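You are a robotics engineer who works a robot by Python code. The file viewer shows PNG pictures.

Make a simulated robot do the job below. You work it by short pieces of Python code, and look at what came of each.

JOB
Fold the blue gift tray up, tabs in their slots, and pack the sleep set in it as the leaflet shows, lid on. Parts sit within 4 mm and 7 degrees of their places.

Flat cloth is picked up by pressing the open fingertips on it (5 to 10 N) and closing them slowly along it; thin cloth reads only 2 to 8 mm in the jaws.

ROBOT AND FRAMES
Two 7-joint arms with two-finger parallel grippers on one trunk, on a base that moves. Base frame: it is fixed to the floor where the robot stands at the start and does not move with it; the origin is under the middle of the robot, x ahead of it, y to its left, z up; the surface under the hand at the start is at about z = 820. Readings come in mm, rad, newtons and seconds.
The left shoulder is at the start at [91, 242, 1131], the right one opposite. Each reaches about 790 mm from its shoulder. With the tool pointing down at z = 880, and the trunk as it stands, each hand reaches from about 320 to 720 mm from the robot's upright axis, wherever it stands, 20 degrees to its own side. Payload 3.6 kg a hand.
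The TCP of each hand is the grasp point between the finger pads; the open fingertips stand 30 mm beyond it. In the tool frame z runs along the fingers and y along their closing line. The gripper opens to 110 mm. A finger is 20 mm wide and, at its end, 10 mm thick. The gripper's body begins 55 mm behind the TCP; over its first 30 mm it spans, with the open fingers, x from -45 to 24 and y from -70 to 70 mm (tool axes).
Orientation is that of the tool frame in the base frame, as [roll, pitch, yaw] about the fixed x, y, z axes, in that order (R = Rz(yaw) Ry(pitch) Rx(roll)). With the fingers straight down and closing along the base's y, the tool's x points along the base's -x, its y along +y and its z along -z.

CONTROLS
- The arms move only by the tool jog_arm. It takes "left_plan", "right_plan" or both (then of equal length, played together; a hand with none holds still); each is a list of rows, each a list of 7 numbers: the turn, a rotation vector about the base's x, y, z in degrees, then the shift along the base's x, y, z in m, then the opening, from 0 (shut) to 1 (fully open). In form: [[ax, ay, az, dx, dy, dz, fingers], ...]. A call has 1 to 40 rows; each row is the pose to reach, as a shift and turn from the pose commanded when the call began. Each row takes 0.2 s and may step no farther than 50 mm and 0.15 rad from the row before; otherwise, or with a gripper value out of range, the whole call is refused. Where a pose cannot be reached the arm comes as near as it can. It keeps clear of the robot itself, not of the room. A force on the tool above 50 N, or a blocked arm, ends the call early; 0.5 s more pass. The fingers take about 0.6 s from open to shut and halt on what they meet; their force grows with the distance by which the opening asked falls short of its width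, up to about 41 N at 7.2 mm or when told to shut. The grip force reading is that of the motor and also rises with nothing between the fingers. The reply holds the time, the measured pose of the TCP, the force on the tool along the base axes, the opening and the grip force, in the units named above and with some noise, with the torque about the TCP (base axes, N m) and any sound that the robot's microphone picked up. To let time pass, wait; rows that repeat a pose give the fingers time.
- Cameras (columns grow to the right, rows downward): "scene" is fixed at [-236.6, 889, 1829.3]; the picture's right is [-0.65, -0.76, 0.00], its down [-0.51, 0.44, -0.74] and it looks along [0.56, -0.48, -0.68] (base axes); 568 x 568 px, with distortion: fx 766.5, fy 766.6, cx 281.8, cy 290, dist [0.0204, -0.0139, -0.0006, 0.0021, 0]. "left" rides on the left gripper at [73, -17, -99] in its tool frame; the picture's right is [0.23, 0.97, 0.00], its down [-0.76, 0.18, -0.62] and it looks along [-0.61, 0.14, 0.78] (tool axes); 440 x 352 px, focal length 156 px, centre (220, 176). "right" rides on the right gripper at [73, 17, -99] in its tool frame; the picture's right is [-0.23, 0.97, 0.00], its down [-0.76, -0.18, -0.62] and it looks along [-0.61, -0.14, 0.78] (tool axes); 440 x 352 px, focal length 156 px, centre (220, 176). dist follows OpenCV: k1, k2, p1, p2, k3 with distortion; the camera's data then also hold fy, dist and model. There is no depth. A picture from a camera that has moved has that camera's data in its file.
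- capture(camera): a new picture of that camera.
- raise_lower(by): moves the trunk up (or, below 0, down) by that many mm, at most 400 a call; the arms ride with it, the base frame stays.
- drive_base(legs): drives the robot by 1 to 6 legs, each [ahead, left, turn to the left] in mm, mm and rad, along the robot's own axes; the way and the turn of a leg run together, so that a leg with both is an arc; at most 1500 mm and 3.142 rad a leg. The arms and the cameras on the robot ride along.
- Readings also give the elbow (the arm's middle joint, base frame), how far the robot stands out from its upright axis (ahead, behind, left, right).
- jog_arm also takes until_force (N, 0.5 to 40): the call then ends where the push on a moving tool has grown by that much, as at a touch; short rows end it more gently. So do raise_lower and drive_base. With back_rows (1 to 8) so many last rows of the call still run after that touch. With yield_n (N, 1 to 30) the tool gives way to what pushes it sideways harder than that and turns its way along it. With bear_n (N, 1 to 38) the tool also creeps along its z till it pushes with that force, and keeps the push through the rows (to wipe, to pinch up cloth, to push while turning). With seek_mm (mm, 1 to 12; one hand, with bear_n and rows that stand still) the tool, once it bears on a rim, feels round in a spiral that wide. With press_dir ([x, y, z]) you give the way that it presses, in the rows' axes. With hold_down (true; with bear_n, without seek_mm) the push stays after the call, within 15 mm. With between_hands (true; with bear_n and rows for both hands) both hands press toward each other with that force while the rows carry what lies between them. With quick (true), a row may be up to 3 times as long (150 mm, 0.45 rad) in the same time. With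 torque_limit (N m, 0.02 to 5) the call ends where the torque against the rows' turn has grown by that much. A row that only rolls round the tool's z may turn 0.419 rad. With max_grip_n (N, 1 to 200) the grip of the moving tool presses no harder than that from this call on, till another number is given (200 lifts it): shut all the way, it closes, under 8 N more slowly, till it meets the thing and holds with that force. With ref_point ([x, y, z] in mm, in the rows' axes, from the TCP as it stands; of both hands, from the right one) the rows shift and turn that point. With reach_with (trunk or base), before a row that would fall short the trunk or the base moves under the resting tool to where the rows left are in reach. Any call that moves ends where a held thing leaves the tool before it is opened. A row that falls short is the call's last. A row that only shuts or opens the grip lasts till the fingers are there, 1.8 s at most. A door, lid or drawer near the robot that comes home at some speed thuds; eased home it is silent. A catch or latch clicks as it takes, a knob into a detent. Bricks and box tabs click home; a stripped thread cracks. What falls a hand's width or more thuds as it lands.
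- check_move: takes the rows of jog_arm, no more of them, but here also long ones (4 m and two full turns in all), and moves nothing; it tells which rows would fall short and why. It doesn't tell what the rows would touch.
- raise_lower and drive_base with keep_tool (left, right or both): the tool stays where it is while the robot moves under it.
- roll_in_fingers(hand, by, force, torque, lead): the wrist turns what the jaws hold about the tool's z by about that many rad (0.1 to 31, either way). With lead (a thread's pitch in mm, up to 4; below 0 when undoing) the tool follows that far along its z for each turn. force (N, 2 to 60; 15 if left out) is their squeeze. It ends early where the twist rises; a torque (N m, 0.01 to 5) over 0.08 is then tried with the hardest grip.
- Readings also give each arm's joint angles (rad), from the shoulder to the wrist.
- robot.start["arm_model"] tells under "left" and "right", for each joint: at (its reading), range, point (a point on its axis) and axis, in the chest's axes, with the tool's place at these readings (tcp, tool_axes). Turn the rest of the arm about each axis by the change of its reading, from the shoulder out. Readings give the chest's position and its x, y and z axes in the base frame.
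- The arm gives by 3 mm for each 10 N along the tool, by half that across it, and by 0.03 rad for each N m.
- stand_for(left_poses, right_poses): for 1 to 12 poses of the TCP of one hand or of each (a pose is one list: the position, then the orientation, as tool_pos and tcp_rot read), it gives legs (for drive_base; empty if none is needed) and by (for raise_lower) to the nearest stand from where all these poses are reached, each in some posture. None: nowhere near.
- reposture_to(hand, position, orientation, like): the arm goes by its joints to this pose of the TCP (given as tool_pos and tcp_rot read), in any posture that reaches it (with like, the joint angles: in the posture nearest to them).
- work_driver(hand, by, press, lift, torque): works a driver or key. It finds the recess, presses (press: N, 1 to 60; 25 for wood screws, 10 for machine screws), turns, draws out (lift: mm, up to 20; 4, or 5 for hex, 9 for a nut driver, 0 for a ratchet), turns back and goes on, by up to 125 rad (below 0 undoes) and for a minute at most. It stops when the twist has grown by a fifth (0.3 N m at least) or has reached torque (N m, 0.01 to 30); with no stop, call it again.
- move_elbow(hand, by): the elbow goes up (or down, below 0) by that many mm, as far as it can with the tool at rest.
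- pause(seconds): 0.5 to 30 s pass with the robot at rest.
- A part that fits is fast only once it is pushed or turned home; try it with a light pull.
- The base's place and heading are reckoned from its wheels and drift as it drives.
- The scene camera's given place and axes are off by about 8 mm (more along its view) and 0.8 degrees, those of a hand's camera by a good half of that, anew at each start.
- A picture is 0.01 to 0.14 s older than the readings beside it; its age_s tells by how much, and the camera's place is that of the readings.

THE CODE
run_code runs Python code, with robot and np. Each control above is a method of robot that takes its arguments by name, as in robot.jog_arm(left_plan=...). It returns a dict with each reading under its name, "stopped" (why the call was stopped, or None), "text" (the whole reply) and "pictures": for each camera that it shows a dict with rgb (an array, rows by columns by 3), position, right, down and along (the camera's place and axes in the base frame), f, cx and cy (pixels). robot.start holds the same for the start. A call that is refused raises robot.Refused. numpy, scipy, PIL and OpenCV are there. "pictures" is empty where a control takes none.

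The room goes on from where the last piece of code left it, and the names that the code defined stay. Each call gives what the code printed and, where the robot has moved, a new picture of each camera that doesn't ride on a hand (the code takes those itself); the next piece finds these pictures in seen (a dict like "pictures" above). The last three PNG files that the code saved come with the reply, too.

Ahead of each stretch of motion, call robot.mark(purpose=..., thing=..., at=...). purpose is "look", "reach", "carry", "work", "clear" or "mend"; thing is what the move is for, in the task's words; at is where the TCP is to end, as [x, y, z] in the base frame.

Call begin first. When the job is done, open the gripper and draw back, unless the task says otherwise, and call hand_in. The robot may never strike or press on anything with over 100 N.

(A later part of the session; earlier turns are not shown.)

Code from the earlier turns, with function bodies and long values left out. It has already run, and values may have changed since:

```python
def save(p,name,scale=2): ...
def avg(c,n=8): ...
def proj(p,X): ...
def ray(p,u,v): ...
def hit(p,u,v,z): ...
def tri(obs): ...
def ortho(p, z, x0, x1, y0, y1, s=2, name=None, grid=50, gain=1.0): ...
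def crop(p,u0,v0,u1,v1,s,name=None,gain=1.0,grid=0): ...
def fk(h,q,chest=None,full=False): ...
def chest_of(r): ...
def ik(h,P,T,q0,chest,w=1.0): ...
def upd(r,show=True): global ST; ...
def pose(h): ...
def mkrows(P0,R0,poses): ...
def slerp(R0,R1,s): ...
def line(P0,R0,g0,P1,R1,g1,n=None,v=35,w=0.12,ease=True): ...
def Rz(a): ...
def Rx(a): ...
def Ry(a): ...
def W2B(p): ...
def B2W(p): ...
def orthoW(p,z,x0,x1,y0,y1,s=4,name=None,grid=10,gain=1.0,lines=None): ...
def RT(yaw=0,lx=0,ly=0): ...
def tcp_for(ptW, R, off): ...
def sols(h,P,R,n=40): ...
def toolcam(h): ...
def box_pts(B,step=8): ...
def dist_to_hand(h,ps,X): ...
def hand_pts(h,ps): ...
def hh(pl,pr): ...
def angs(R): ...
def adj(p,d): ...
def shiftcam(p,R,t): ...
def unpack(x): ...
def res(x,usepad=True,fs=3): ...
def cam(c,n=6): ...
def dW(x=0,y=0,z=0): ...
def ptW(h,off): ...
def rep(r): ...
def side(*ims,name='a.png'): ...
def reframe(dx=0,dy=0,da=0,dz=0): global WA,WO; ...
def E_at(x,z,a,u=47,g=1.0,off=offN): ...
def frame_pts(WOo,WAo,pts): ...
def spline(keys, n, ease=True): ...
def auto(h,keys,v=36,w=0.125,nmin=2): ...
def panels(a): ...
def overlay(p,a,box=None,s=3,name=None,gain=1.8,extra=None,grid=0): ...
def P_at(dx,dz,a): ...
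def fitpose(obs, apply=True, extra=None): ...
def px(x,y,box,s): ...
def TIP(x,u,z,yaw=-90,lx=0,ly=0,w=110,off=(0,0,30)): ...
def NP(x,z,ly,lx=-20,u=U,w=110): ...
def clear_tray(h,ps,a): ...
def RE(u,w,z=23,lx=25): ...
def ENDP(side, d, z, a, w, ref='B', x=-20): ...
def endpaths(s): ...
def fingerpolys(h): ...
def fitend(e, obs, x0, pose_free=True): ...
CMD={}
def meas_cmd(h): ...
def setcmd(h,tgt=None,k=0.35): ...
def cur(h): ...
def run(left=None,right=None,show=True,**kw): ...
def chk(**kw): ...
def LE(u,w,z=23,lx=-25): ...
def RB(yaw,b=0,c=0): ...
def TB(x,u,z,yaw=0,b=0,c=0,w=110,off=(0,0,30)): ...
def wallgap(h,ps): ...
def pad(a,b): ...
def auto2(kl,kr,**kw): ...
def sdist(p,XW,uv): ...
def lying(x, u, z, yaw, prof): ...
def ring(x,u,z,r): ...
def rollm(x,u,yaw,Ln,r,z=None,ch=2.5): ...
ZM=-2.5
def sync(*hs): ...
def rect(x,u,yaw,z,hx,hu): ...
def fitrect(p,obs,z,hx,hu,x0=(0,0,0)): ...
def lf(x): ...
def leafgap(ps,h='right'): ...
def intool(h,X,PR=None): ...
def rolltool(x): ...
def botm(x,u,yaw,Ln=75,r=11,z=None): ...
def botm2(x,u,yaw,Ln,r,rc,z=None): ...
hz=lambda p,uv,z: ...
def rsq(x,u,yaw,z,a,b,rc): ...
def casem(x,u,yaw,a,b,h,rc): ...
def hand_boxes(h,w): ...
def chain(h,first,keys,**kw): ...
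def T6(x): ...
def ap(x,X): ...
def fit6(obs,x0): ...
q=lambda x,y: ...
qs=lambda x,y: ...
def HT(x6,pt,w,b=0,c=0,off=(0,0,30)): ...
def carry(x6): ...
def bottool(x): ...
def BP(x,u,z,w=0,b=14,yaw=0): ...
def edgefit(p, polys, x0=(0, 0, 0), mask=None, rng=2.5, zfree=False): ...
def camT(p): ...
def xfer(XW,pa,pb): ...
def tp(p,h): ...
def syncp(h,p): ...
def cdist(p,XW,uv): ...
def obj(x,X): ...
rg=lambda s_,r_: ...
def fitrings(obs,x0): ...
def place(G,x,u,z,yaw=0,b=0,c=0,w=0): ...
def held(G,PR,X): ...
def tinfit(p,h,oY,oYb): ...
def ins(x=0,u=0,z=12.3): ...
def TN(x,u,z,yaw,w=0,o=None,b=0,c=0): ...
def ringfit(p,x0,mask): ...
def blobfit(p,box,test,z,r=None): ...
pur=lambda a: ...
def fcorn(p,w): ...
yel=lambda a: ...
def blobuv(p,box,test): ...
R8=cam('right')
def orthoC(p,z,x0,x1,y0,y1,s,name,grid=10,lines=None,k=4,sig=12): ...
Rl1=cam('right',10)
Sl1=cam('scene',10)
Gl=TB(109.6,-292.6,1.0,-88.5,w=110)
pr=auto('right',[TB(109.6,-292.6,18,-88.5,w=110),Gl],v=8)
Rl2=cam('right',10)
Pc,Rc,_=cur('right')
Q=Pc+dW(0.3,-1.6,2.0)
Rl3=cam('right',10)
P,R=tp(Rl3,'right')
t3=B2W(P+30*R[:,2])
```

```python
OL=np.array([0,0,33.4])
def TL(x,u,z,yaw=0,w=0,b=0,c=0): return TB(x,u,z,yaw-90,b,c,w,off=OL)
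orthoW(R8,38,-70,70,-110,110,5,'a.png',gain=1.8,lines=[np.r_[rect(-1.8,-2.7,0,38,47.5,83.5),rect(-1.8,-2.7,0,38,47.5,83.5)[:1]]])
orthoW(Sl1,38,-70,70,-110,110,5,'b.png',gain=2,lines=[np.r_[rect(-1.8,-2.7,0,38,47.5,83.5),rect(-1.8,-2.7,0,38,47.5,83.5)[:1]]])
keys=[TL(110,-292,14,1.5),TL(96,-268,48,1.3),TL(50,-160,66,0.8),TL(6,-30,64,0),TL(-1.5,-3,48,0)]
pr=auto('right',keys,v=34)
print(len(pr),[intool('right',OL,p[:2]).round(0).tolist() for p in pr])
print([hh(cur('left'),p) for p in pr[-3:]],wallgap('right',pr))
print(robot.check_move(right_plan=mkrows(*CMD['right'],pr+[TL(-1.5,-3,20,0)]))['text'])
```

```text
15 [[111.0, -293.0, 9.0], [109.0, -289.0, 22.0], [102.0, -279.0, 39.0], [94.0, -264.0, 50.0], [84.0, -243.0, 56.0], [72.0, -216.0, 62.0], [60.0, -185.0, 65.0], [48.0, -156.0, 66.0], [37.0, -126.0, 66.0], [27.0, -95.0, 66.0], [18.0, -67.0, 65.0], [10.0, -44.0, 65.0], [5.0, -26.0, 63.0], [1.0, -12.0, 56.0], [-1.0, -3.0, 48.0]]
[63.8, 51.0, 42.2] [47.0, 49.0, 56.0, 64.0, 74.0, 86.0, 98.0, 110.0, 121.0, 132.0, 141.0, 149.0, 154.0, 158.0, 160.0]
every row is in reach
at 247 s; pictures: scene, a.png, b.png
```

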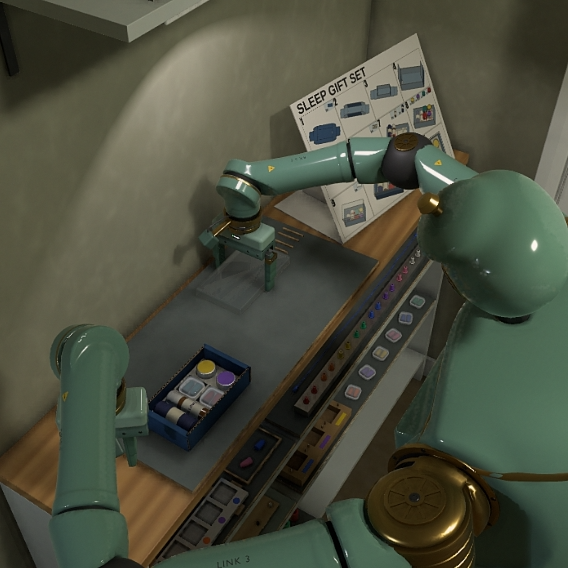

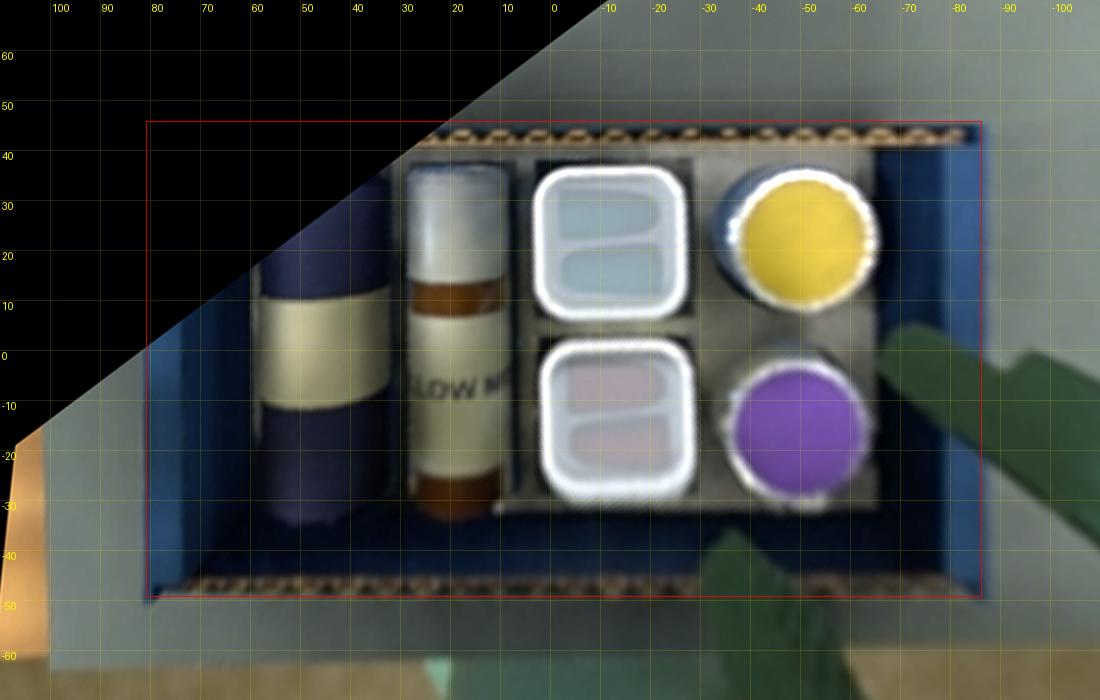

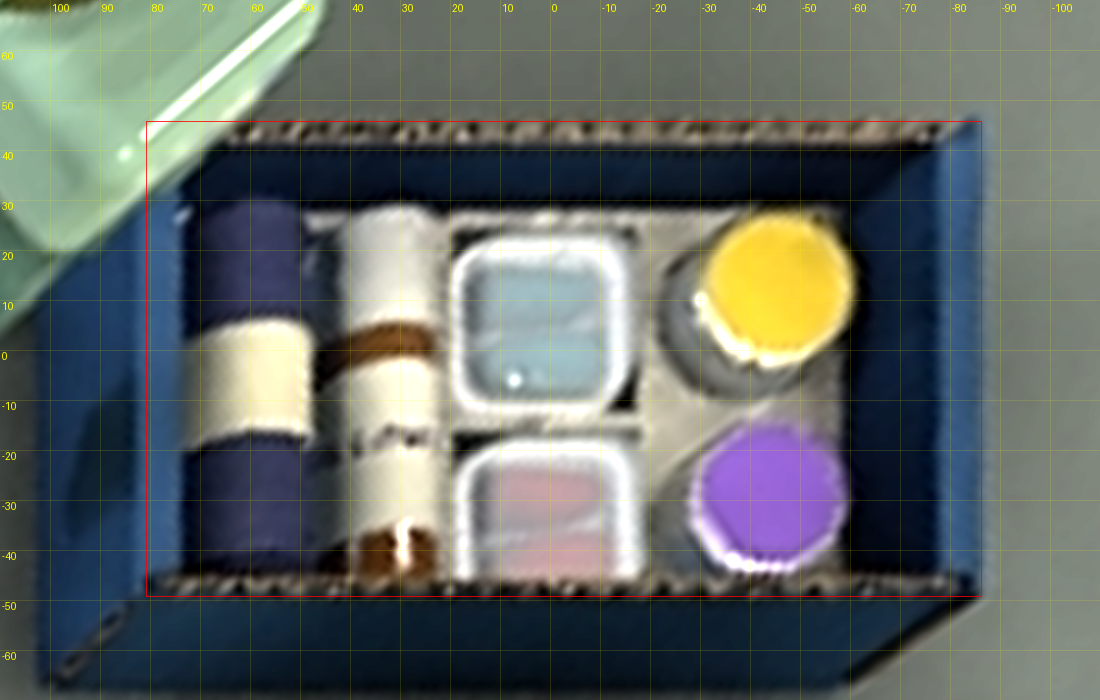

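```python
keys[-1]=TL(-2,-2.5,45,0)
pr=auto('right',keys,v=34)
robot.mark(purpose='carry',thing='lid',at=pr[-1][0].tolist())
r=run(right=pr)
Rl4=cam('right',10);Sl4=cam('scene',10);Ll4=cam('left',10)
P,R=tp(Rl4,'right');c4=B2W(P+R@OL);print(B2W(Rl4['position']),c4)
crop(Rl4,0,0,440,260,2.7,'a.png',1.8)
def lidpolys(p,hx=50.75,hu=88.3):
    P,R=tp(p,'right')
    return [np.array([B2W(P+R@np.array([a*hu,b*hx,z])) for a,b in((1,1),(1,-1),(-1,-1),(-1,1))]) for z in(33.4,17.4)]
overlay(Rl4,None,(60,0,340,240),4.2,'b.png',1.8,extra=lidpolys(Rl4)+[rect(-2.4,-3,0,38,47.9,84.5)])
crop(Sl4,140,320,270,460,8,'c.png',1.8)
```

```text
t 250.8 stopped:  {}
  left tipW [-19.4, 198.8, 92.2] ang [-50.0, 0.1, -0.0] F_W [0.6, 0.0, -0.3] w 36.7 0.1 q [1.53, 0.82, -1.2, 1.76, 2.25, -2.25, 0.8]
  right tipW [-2.4, -3.8, 47.3] ang [-89.4, -0.1, -0.1] F_W [0.4, 0.4, 0.1] w 102.3 24.3 q [1.86, -0.02, -1.81, 1.21, -1.9, 1.65, -0.84]
[ 11.77197741  64.57906982 167.91210708] [-2.67213084 -3.15238065 44.31694137]
at 251 s; pictures: scene, a.png, b.png, c.png
```

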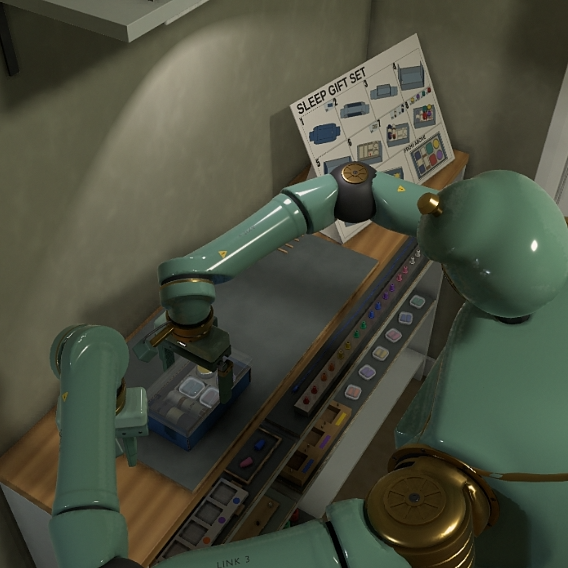

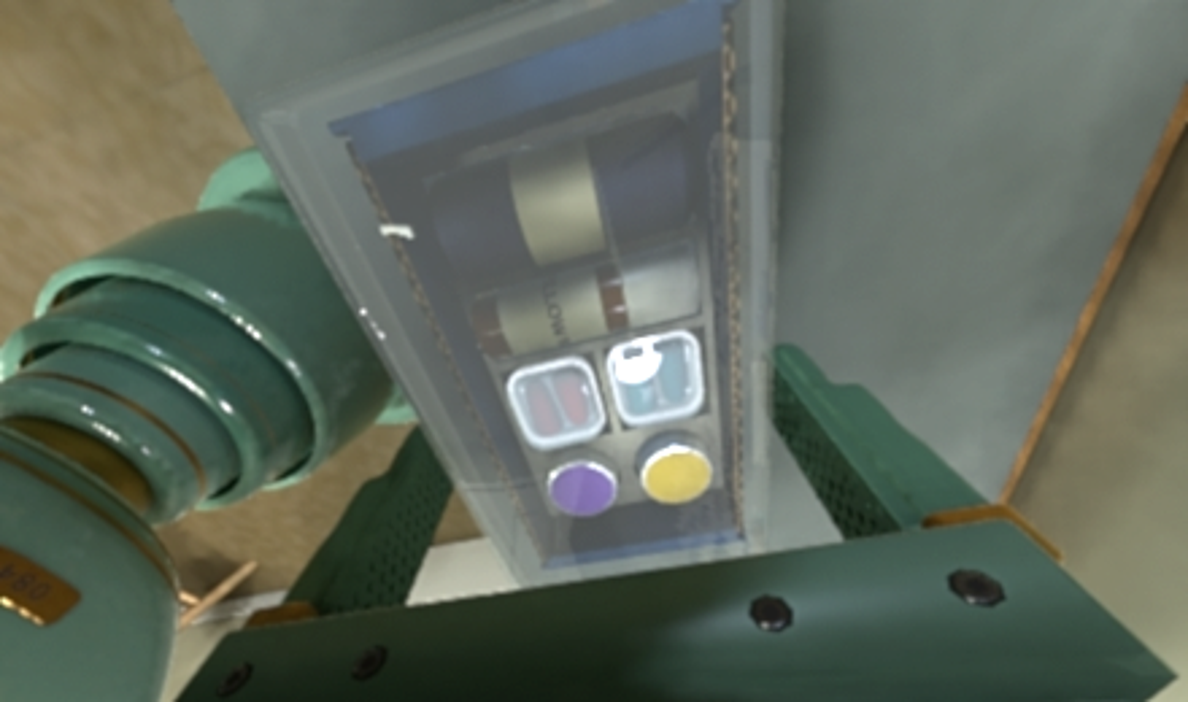

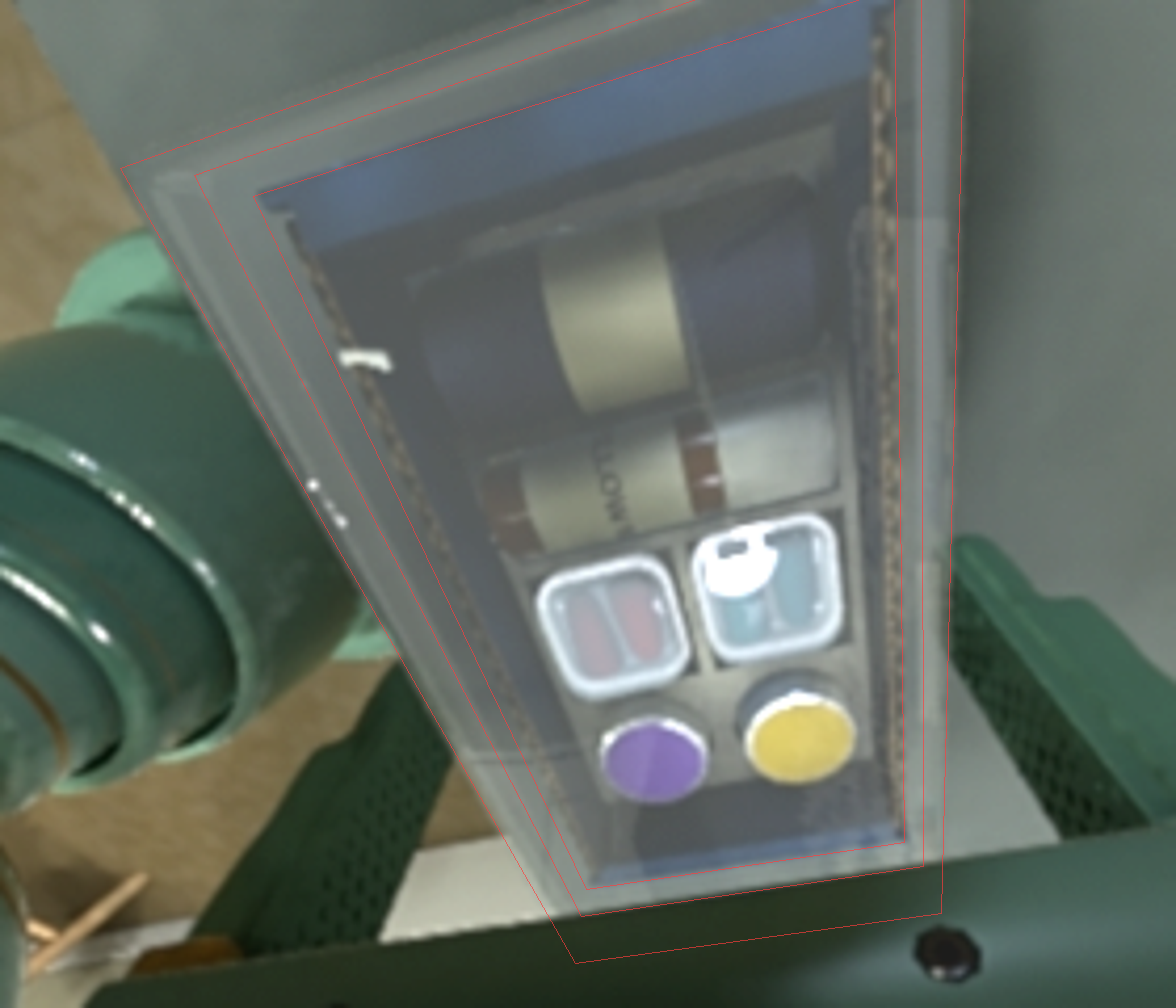

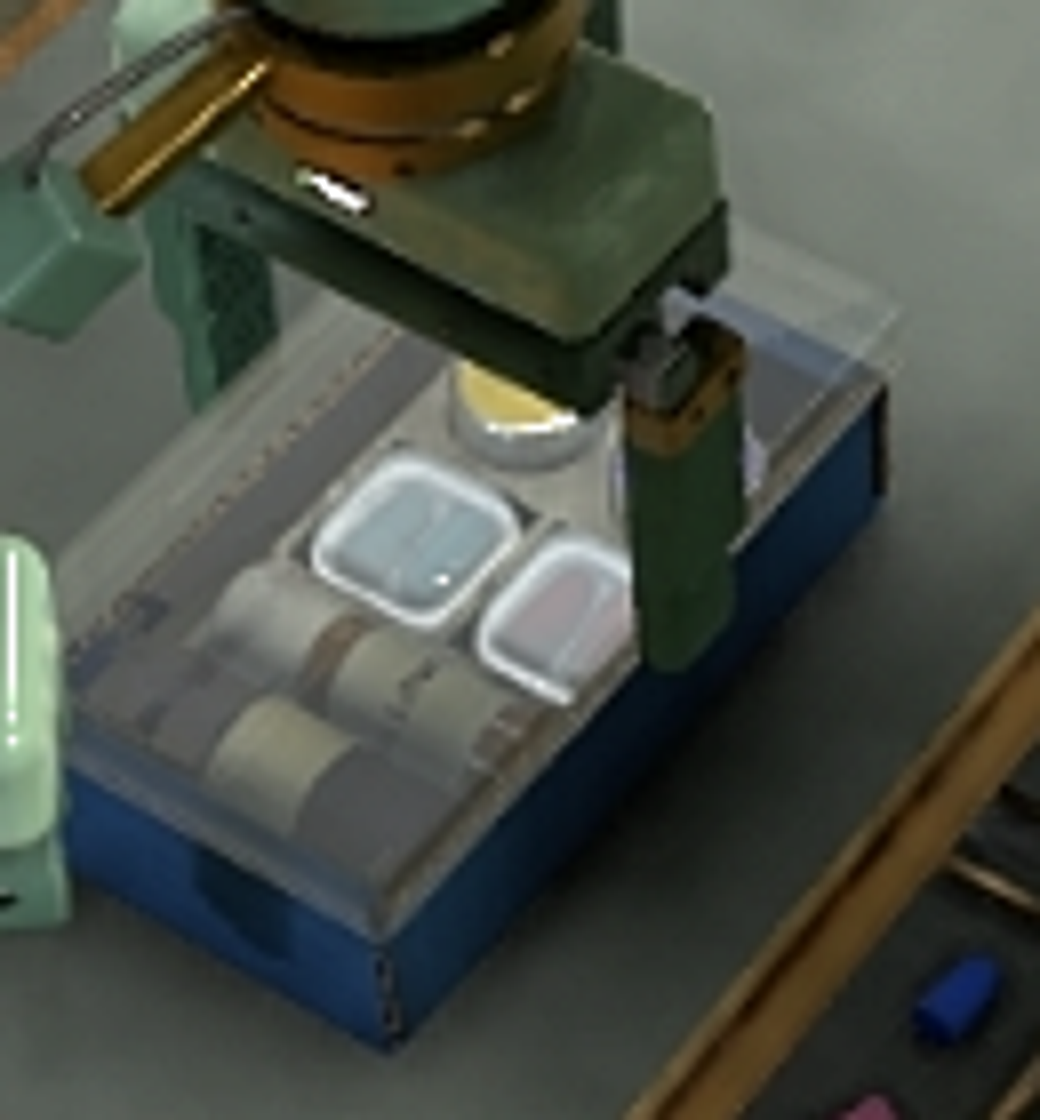

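```python
lp=lidpolys(Rl4);print(np.round(lp[0],1))
cl=lambda q:np.r_[q,q[:1]]
orthoW(Rl4,38,-65,60,-100,100,6,'a.png',gain=2.2,lines=[cl(rect(-2.4,-3,0,38,47.9,84.5))])
orthoC(Rl4,lp[1][:,2].mean(),-65,60,-100,100,6,'b.png',lines=[lp[1]],k=3,sig=6)
crop(Rl4,80,20,170,110,11,'c.png',2.2,grid=10)
```

```text
[[ 47.3  85.6  43.9]
 [-54.2  84.7  44. ]
 [-52.6 -91.9  44.7]
 [ 48.9 -91.   44.6]]
at 251 s; pictures: a.png, b.png, c.png
```

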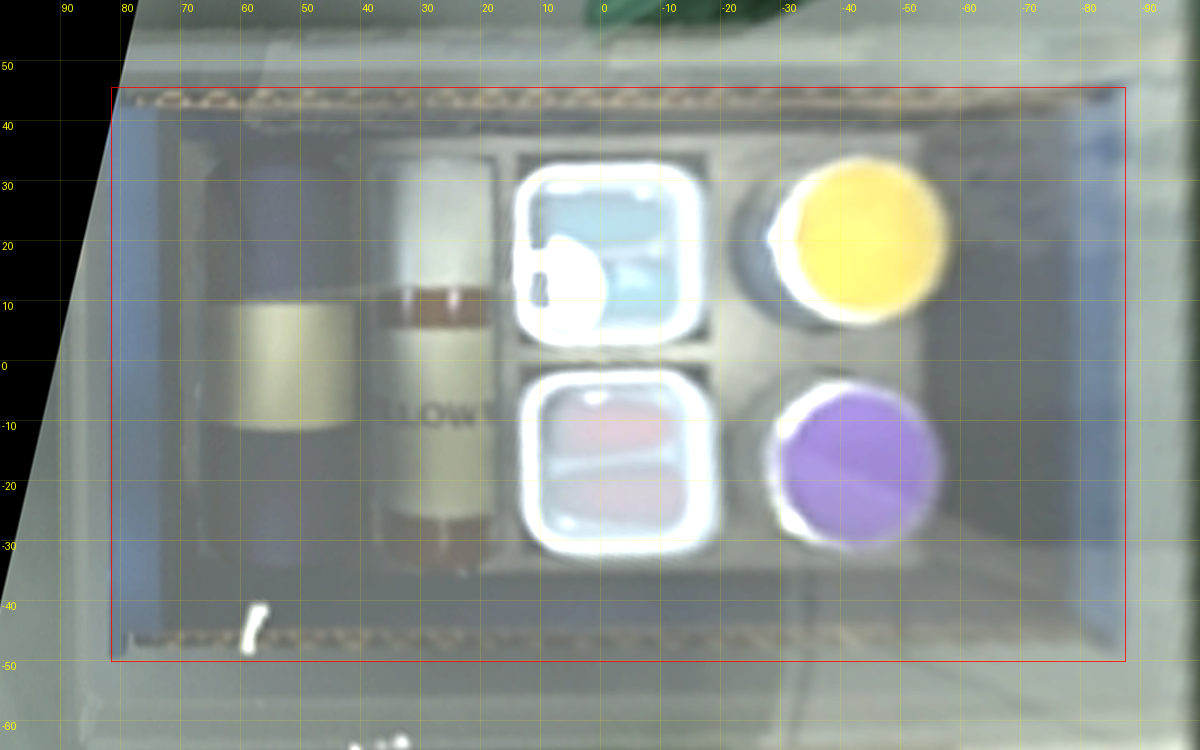

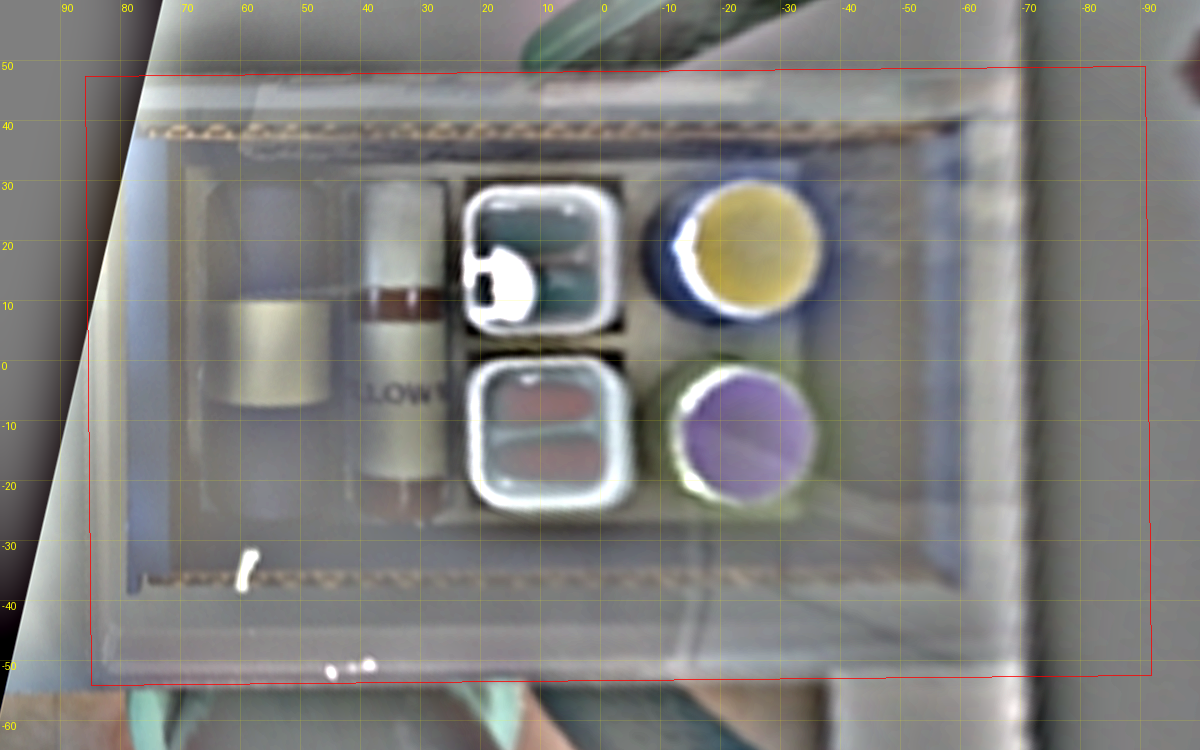

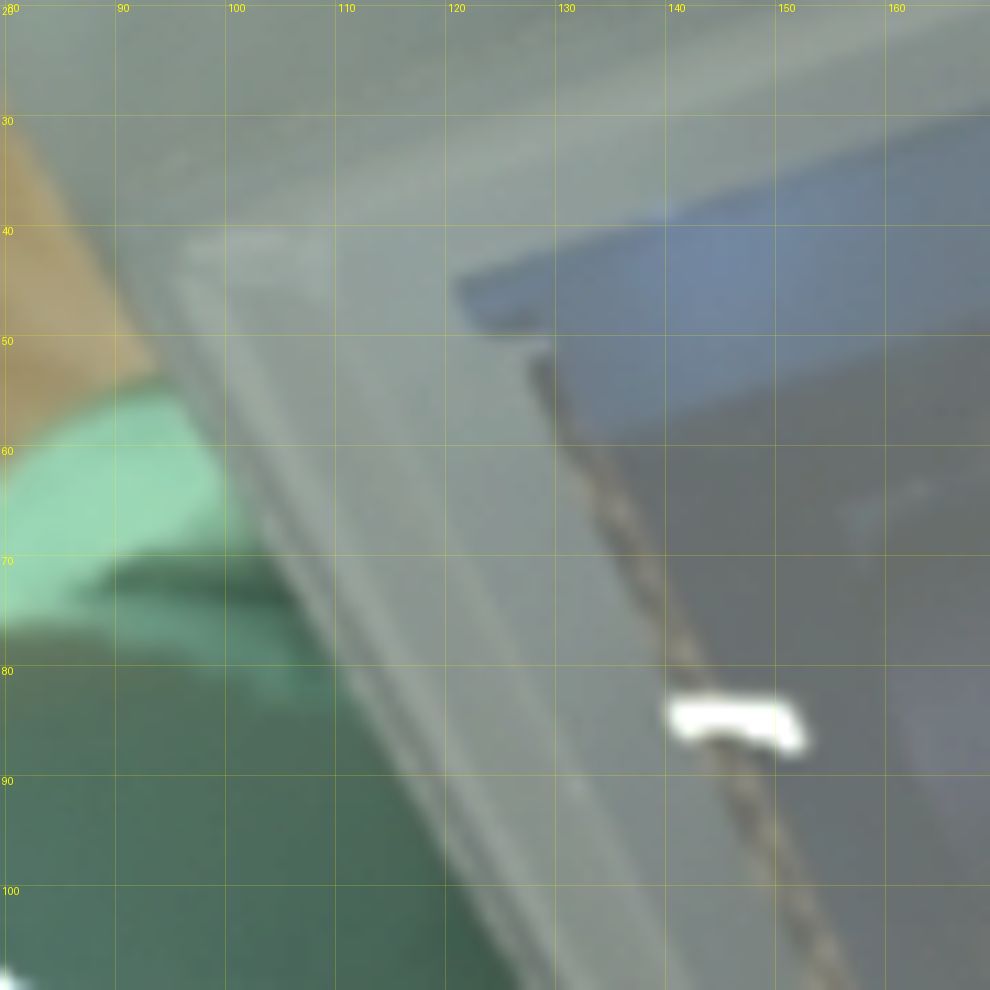

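```python
syncp('right',Rl4)
ks=[TL(-1.55,-2.45,z,0.25) for z in(42.5,40,37,33.5,30,26.5,23.5,21)]
robot.mark(purpose='carry',thing='lid',at=ks[-1][0].tolist())
r=run(right=ks,until_force=5)
print(r['text'][r['text'].find('right_tool_pos'):][:200])
Rl5=cam('right',10);Sl5=cam('scene',10)
P,R=tp(Rl5,'right');print('lid bottom',B2W(P+R@OL),intool('right',OL))
crop(Rl5,0,0,440,260,2.7,'a.png',1.8)
crop(Sl5,140,320,270,460,8,'c.png',1.8)
```

```text
t 252.8 stopped:  {}
  left tipW [-19.8, 198.6, 92.6] ang [-50.0, 0.1, -0.0] F_W [0.2, -0.2, -0.5] w 36.7 0.1 q [1.53, 0.82, -1.2, 1.76, 2.25, -2.25, 0.8]
  right tipW [0.2, -2.3, 26.0] ang [-90.1, 0.3, -0.3] F_W [-0.6, -0.0, 2.6] w 102.3 24.1 q [1.81, -0.03, -1.82, 1.19, -1.92, 1.61, -0.82]
right_tool_pos: [448.6, 479.4, 888.3]
right_tcp_rot: [3.137, -0.006, 1.843]
right_ft_force: [-0.6, -0.2, 2.6]
right_ft_torque: [0.16, 0.08, 0.05]
right_width: 102.3
right_finger_force: 24.1
right_join
lid bottom [-0.94448272 -1.56194163 23.73852357] [ 0.20199341 -2.31088484 22.62520363]
at 253 s; pictures: scene, a.png, c.png
```

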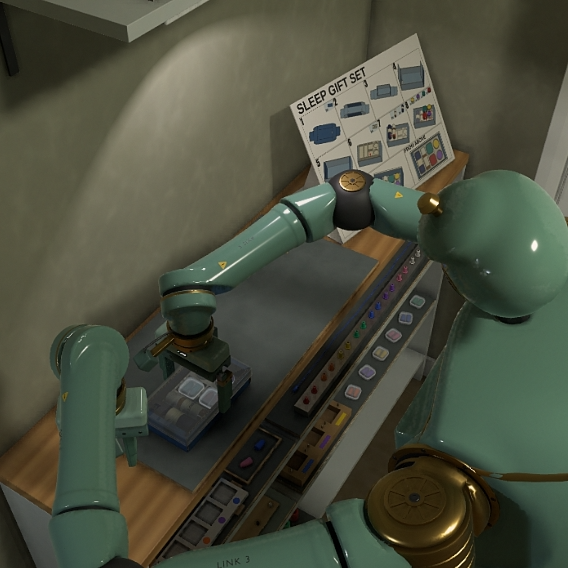

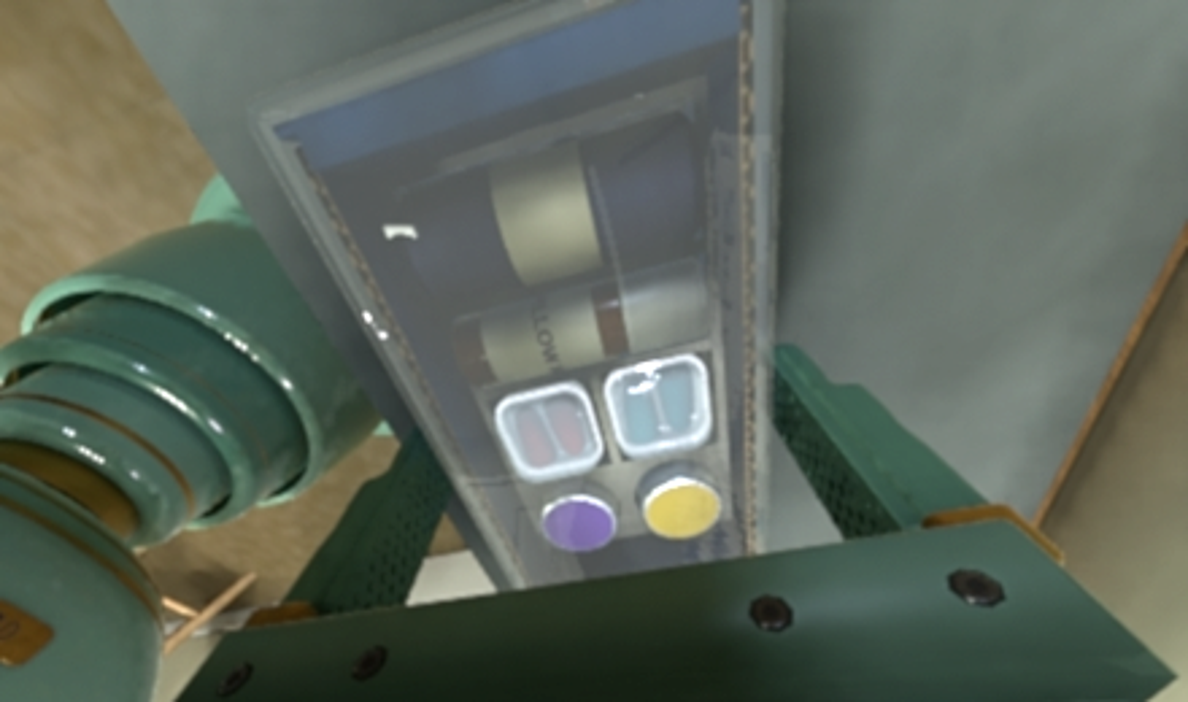

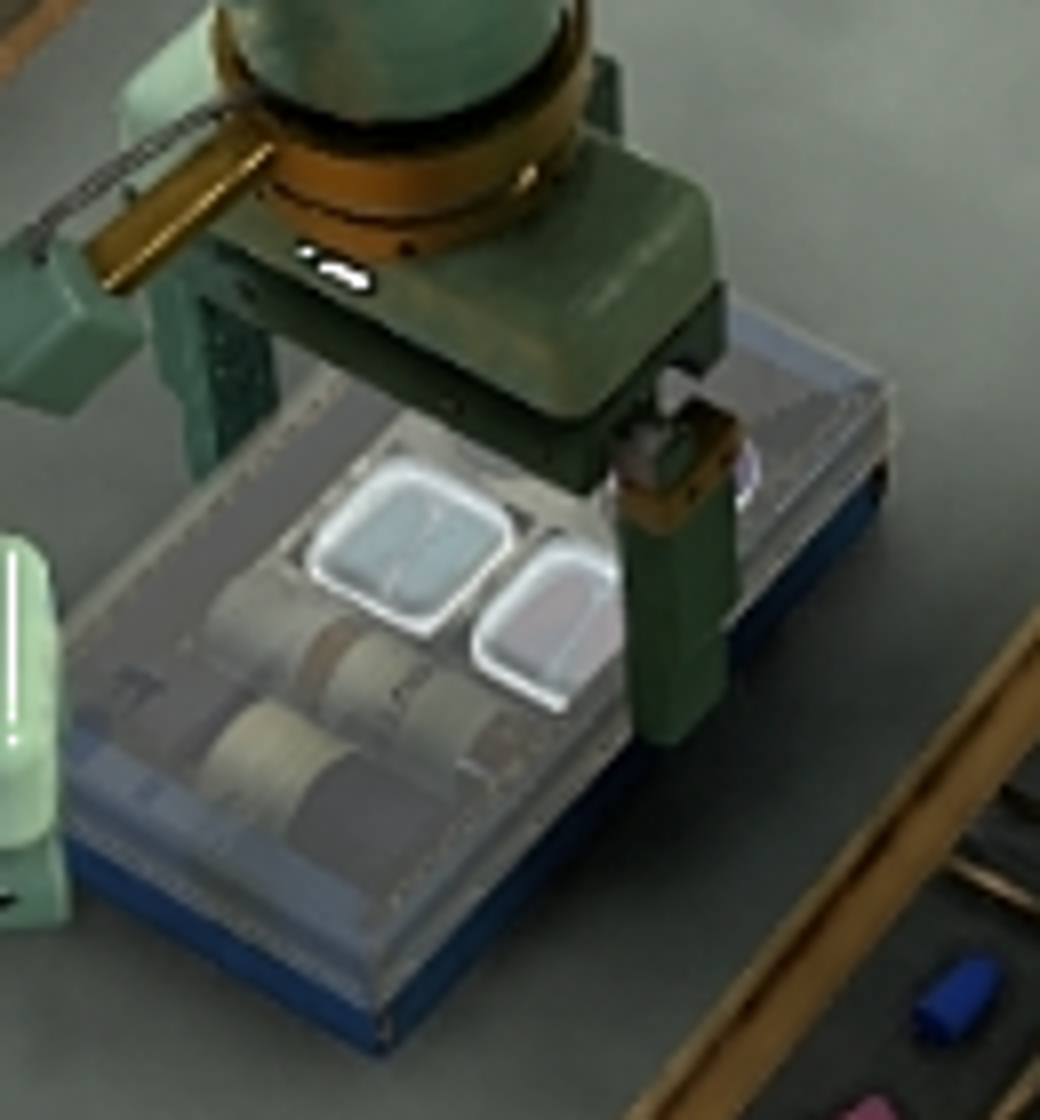

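```python
Pc,Rc,_=cur('right')
robot.mark(purpose='work',thing='lid',at=(Pc-[0,0,2]).tolist())
r=run(right=[(Pc,Rc,0.0)]*6,bear_n=15)
t=r['text'];print(t[t.find('right_tool_pos'):][:200]);print(t[-400:])
Rl6=cam('right',10);Sl6=cam('scene',10)
P,R=tp(Rl6,'right');print('lid bottom',B2W(P+R@OL),intool('right',OL))
crop(Rl6,0,0,440,260,2.7,'a.png',1.8)
crop(Sl6,140,320,270,460,8,'c.png',1.8)
```

```text
t 254.2 stopped:  {'left_mean force': [0.03, 0.19, 0.28], 'right_mean force': [0.62, -0.57, 12.88]}
  left tipW [-20.0, 198.7, 92.3] ang [-50.0, 0.1, -0.0] F_W [-0.1, 1.5, 0.5] w 36.7 0.0 q [1.53, 0.82, -1.2, 1.76, 2.25, -2.25, 0.8]
  right tipW [0.2, -2.2, 25.8] ang [-90.1, 0.3, -0.3] F_W [1.7, 0.7, 12.7] w 102.3 24.0 q [1.81, -0.03, -1.82, 1.19, -1.92, 1.61, -0.82]
right_tool_pos: [448.6, 479.5, 888.1]
right_tcp_rot: [3.137, -0.006, 1.843]
right_ft_force: [1.5, 1.1, 12.7]
right_mean force: [0.62, -0.57, 12.88]
right_ft_torque: [-0.09, 0.14, 0.03]
right_width: 10
-1.822, 1.194, -1.918, 1.609, -0.815]
right_elbow: [399.0, 198.7, 1136.5]
right joints allow a turn about the tool's z of: [4.189, -2.094]
trunk travel left (down, up): [-248.0, 516.0]
robot x, y, heading: [-44.6, 274.5, 0.306]
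stands out: [599.0, 292.0, 525.0, 299.0]
chest position: [23.5, 294.6, 1134.3]
chest axes: [[0.9345, 0.2954, -0.1986], [-0.3014, 0.9535, -0.0001], [0.1893, 0.0599, 0.9801]]
lid bottom [-0.93093562 -1.51744012 23.52750254] [ 0.22905232 -2.21461535 22.42520363]
at 254 s; pictures: scene, a.png, c.png
```

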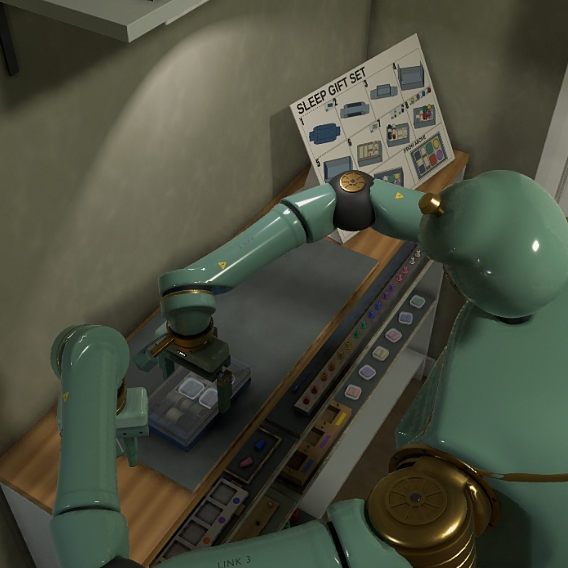

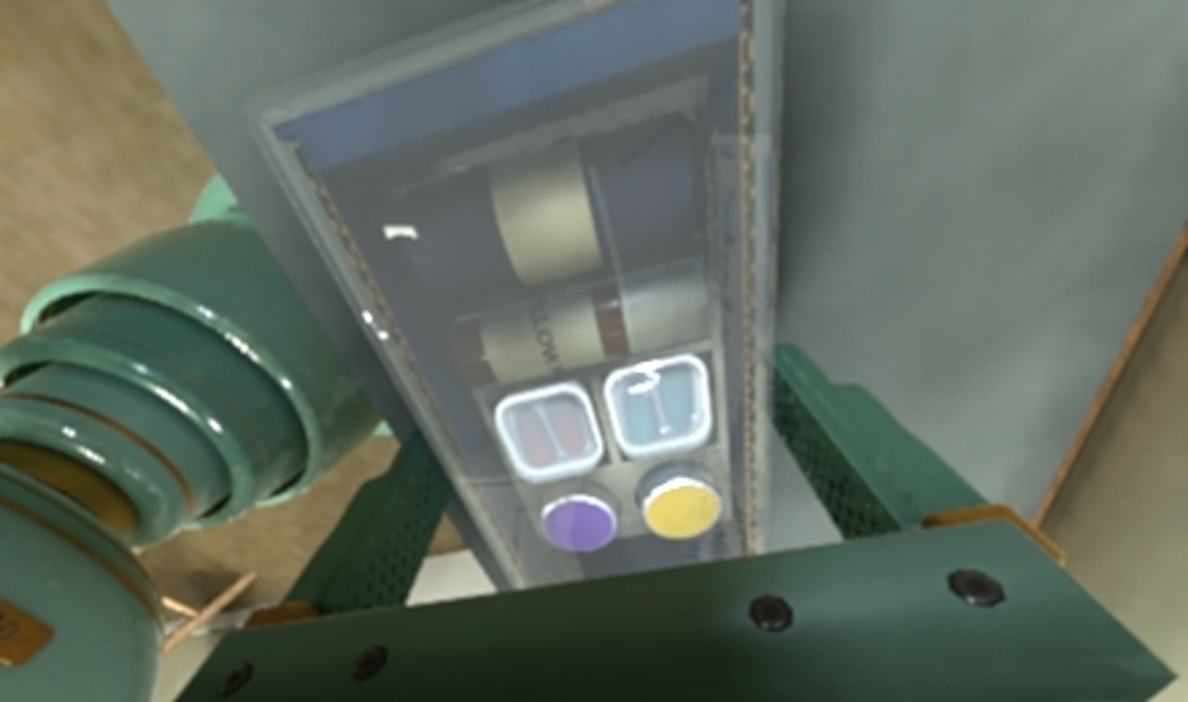

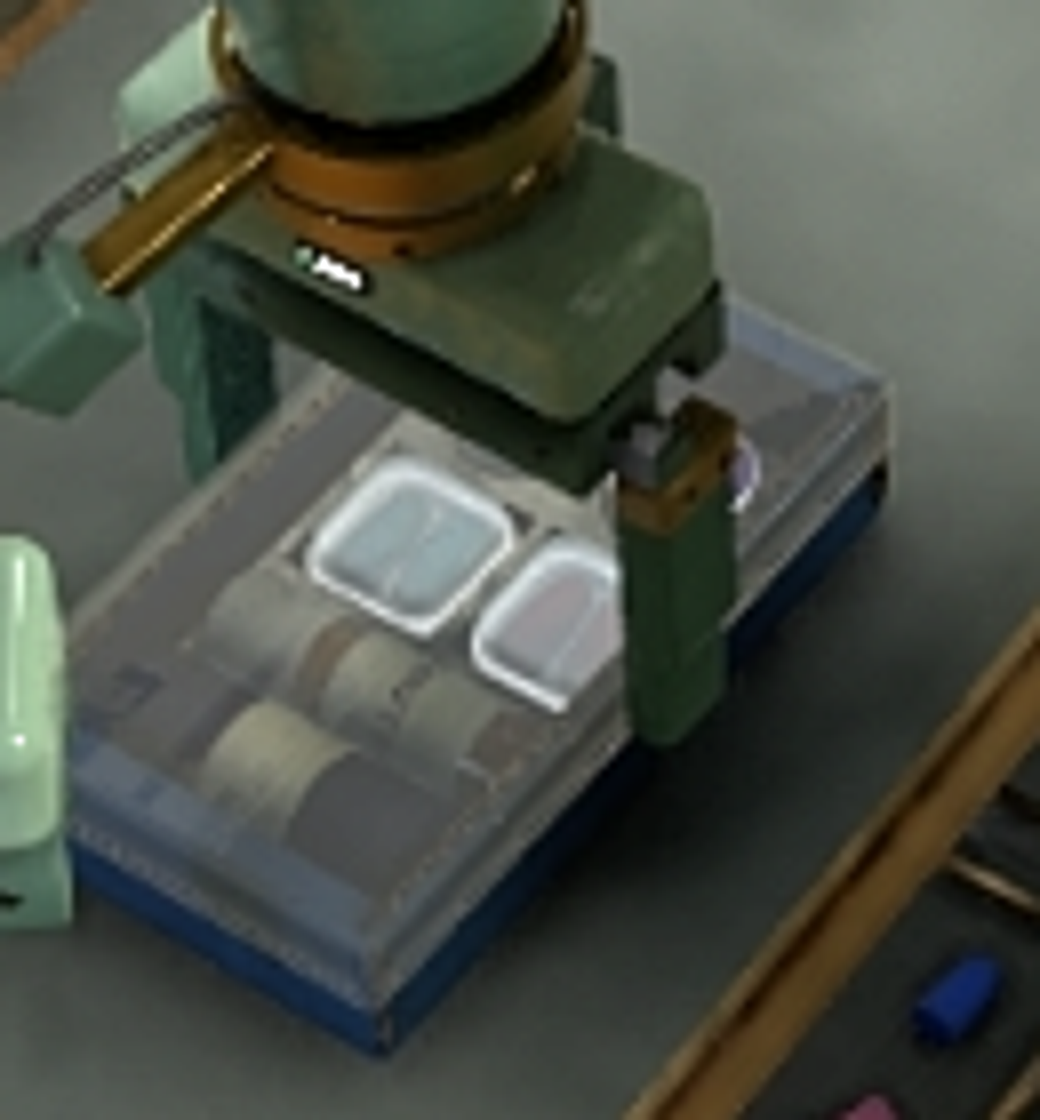

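```python
Pc,Rc,_=cur('right')
ks=[(Pc+[0,0,d],Rc,0.0) for d in(2.5,5,6.5,6.5,6.5)]
robot.mark(purpose='work',thing='lid',at=(Pc+[0,0,3]).tolist())
r=run(right=ks)
Rl7=cam('right',10);Sl7=cam('scene',10)
P,R=tp(Rl7,'right');print('lid bottom',B2W(P+R@OL),intool('right',OL))
crop(Rl7,0,0,440,260,2.7,'a.png',1.8)
crop(Sl7,140,320,270,460,8,'c.png',1.8)
```

```text
t 255.4 stopped:  {'left_mean force': [-0.01, 0.44, -0.17], 'right_mean force': [0.28, -0.16, -0.36]}
  left tipW [-19.4, 198.7, 92.5] ang [-50.0, 0.1, -0.0] F_W [0.0, 0.4, -0.4] w 36.7 0.0 q [1.53, 0.82, -1.2, 1.76, 2.25, -2.25, 0.8]
  right tipW [0.3, -2.8, 26.5] ang [-90.1, 0.3, -0.4] F_W [-0.7, -0.7, -0.2] w 102.3 24.1 q [1.82, -0.02, -1.82, 1.2, -1.92, 1.61, -0.81]
lid bottom [-2.18162806 -0.7283068  23.3647665 ] [ 0.29016504 -2.75660435 23.12563041]
at 255 s; pictures: scene, a.png, c.png
```

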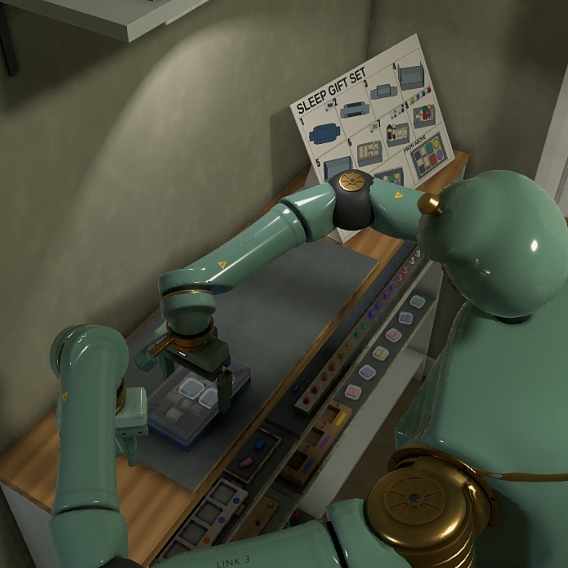

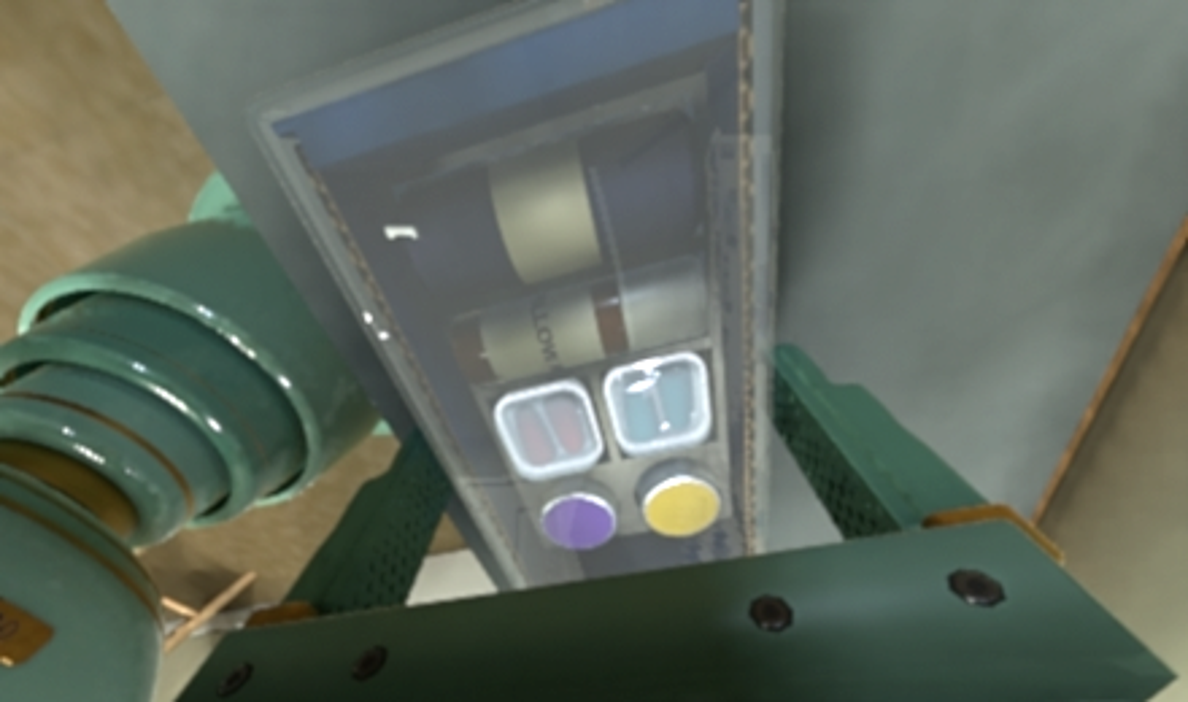

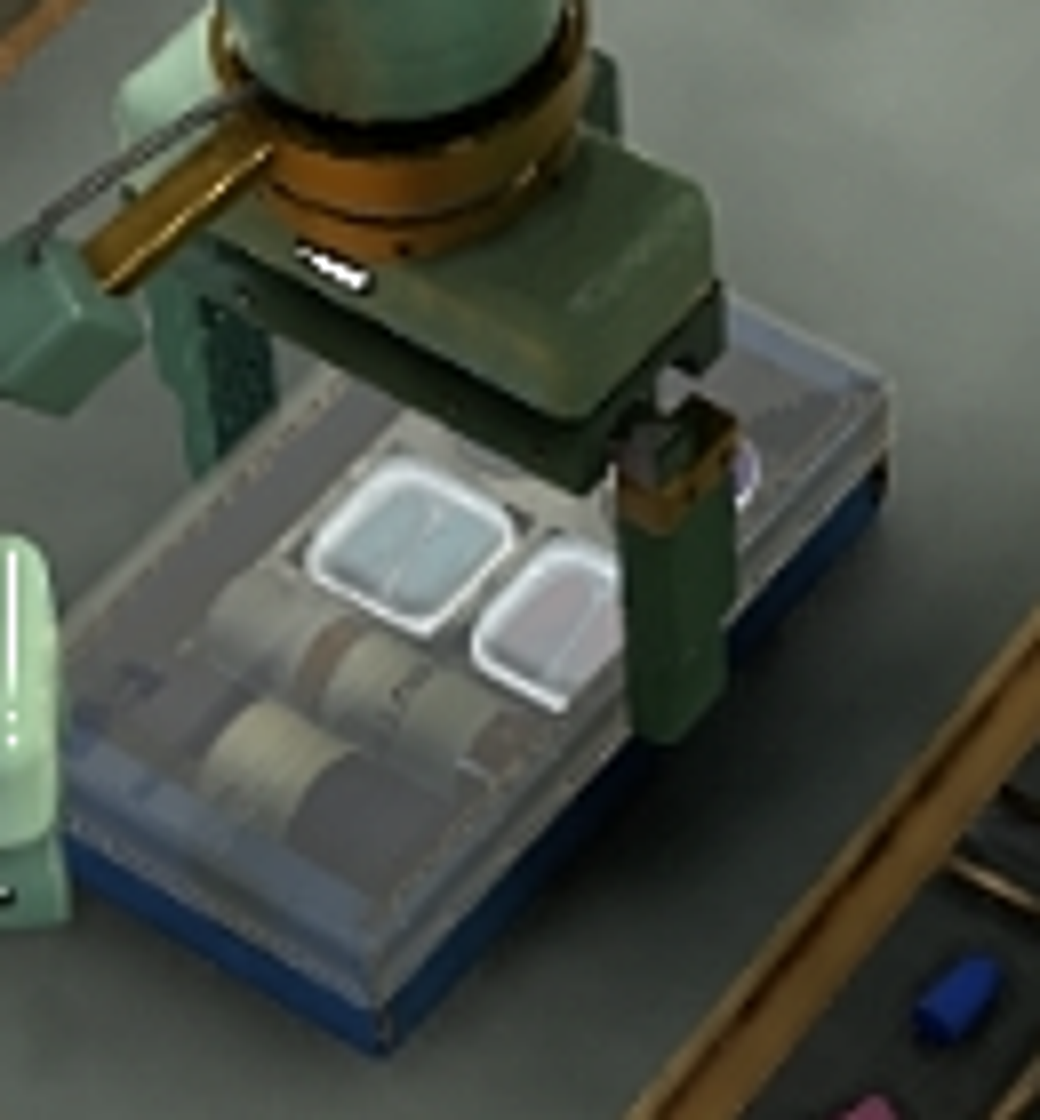

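```python
Pc,Rc,_=cur('right')
ks=[(Pc-[0,0,d],Rc,0.0) for d in(2,4.5,7,9.5,11.5,13)]
robot.mark(purpose='work',thing='lid',at=(Pc-[0,0,1]).tolist())
r=run(right=ks,until_force=25)
t=r['text'];print(t[t.find('right_tool_pos'):][:200]);print(t[-300:])
Rl8=cam('right',10);Sl8=cam('scene',10)
P,R=tp(Rl8,'right');print('lid bottom',B2W(P+R@OL),intool('right',OL))
yy=lambda a:(a[...,0]-a[...,2]>45)&(a[...,1]-a[...,2]>30)
for p in(Rl5,Rl6,Rl7,Rl8): print(blobuv(p,(230,165,275,208),yy).mean(0).round(2))
crop(Rl8,0,0,440,260,2.7,'a.png',1.8)
crop(Sl8,140,320,270,460,8,'c.png',1.8)
```

```text
t 257.4 stopped: stopped in row 6 (right hand): the force on the tool changed by as much as was asked; the  {}
  left tipW [-19.7, 198.7, 92.7] ang [-50.0, 0.1, -0.0] F_W [-0.9, -0.3, -0.3] w 36.7 0.0 q [1.54, 0.82, -1.2, 1.76, 2.25, -2.25, 0.8]
  right tipW [0.3, -0.7, 24.9] ang [-90.0, 0.1, -0.4] F_W [-0.1, -0.6, 3.3] w 102.3 24.0 q [1.82, -0.04, -1.83, 1.18, -1.92, 1.61, -0.82]
right_tool_pos: [448.2, 481.1, 887.2]
right_tcp_rot: [3.135, -0.001, 1.844]
right_ft_force: [0.1, -0.6, 3.3]
right_ft_torque: [-0.23, -0.06, 0.03]
right_width: 102.3
right_finger_force: 24.0
right_joi
, 525.0, 298.0]
chest position: [23.8, 294.6, 1134.2]
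chest axes: [[0.9344, 0.2954, -0.199], [-0.3015, 0.9535, 0.0], [0.1898, 0.06, 0.98]]
stopped in row 6 (right hand): the force on the tool changed by as much as was asked; the commanded pose now lies on the row's line, as far along as the tool got
lid bottom [-1.04176377 -0.14884909 22.10713612] [ 0.34338183 -0.73296504 21.52499273]
[252.03 188.79]
[252.23 188.83]
[251.95 187.98]
[251.84 189.25]
at 257 s; pictures: scene, a.png, c.png
```

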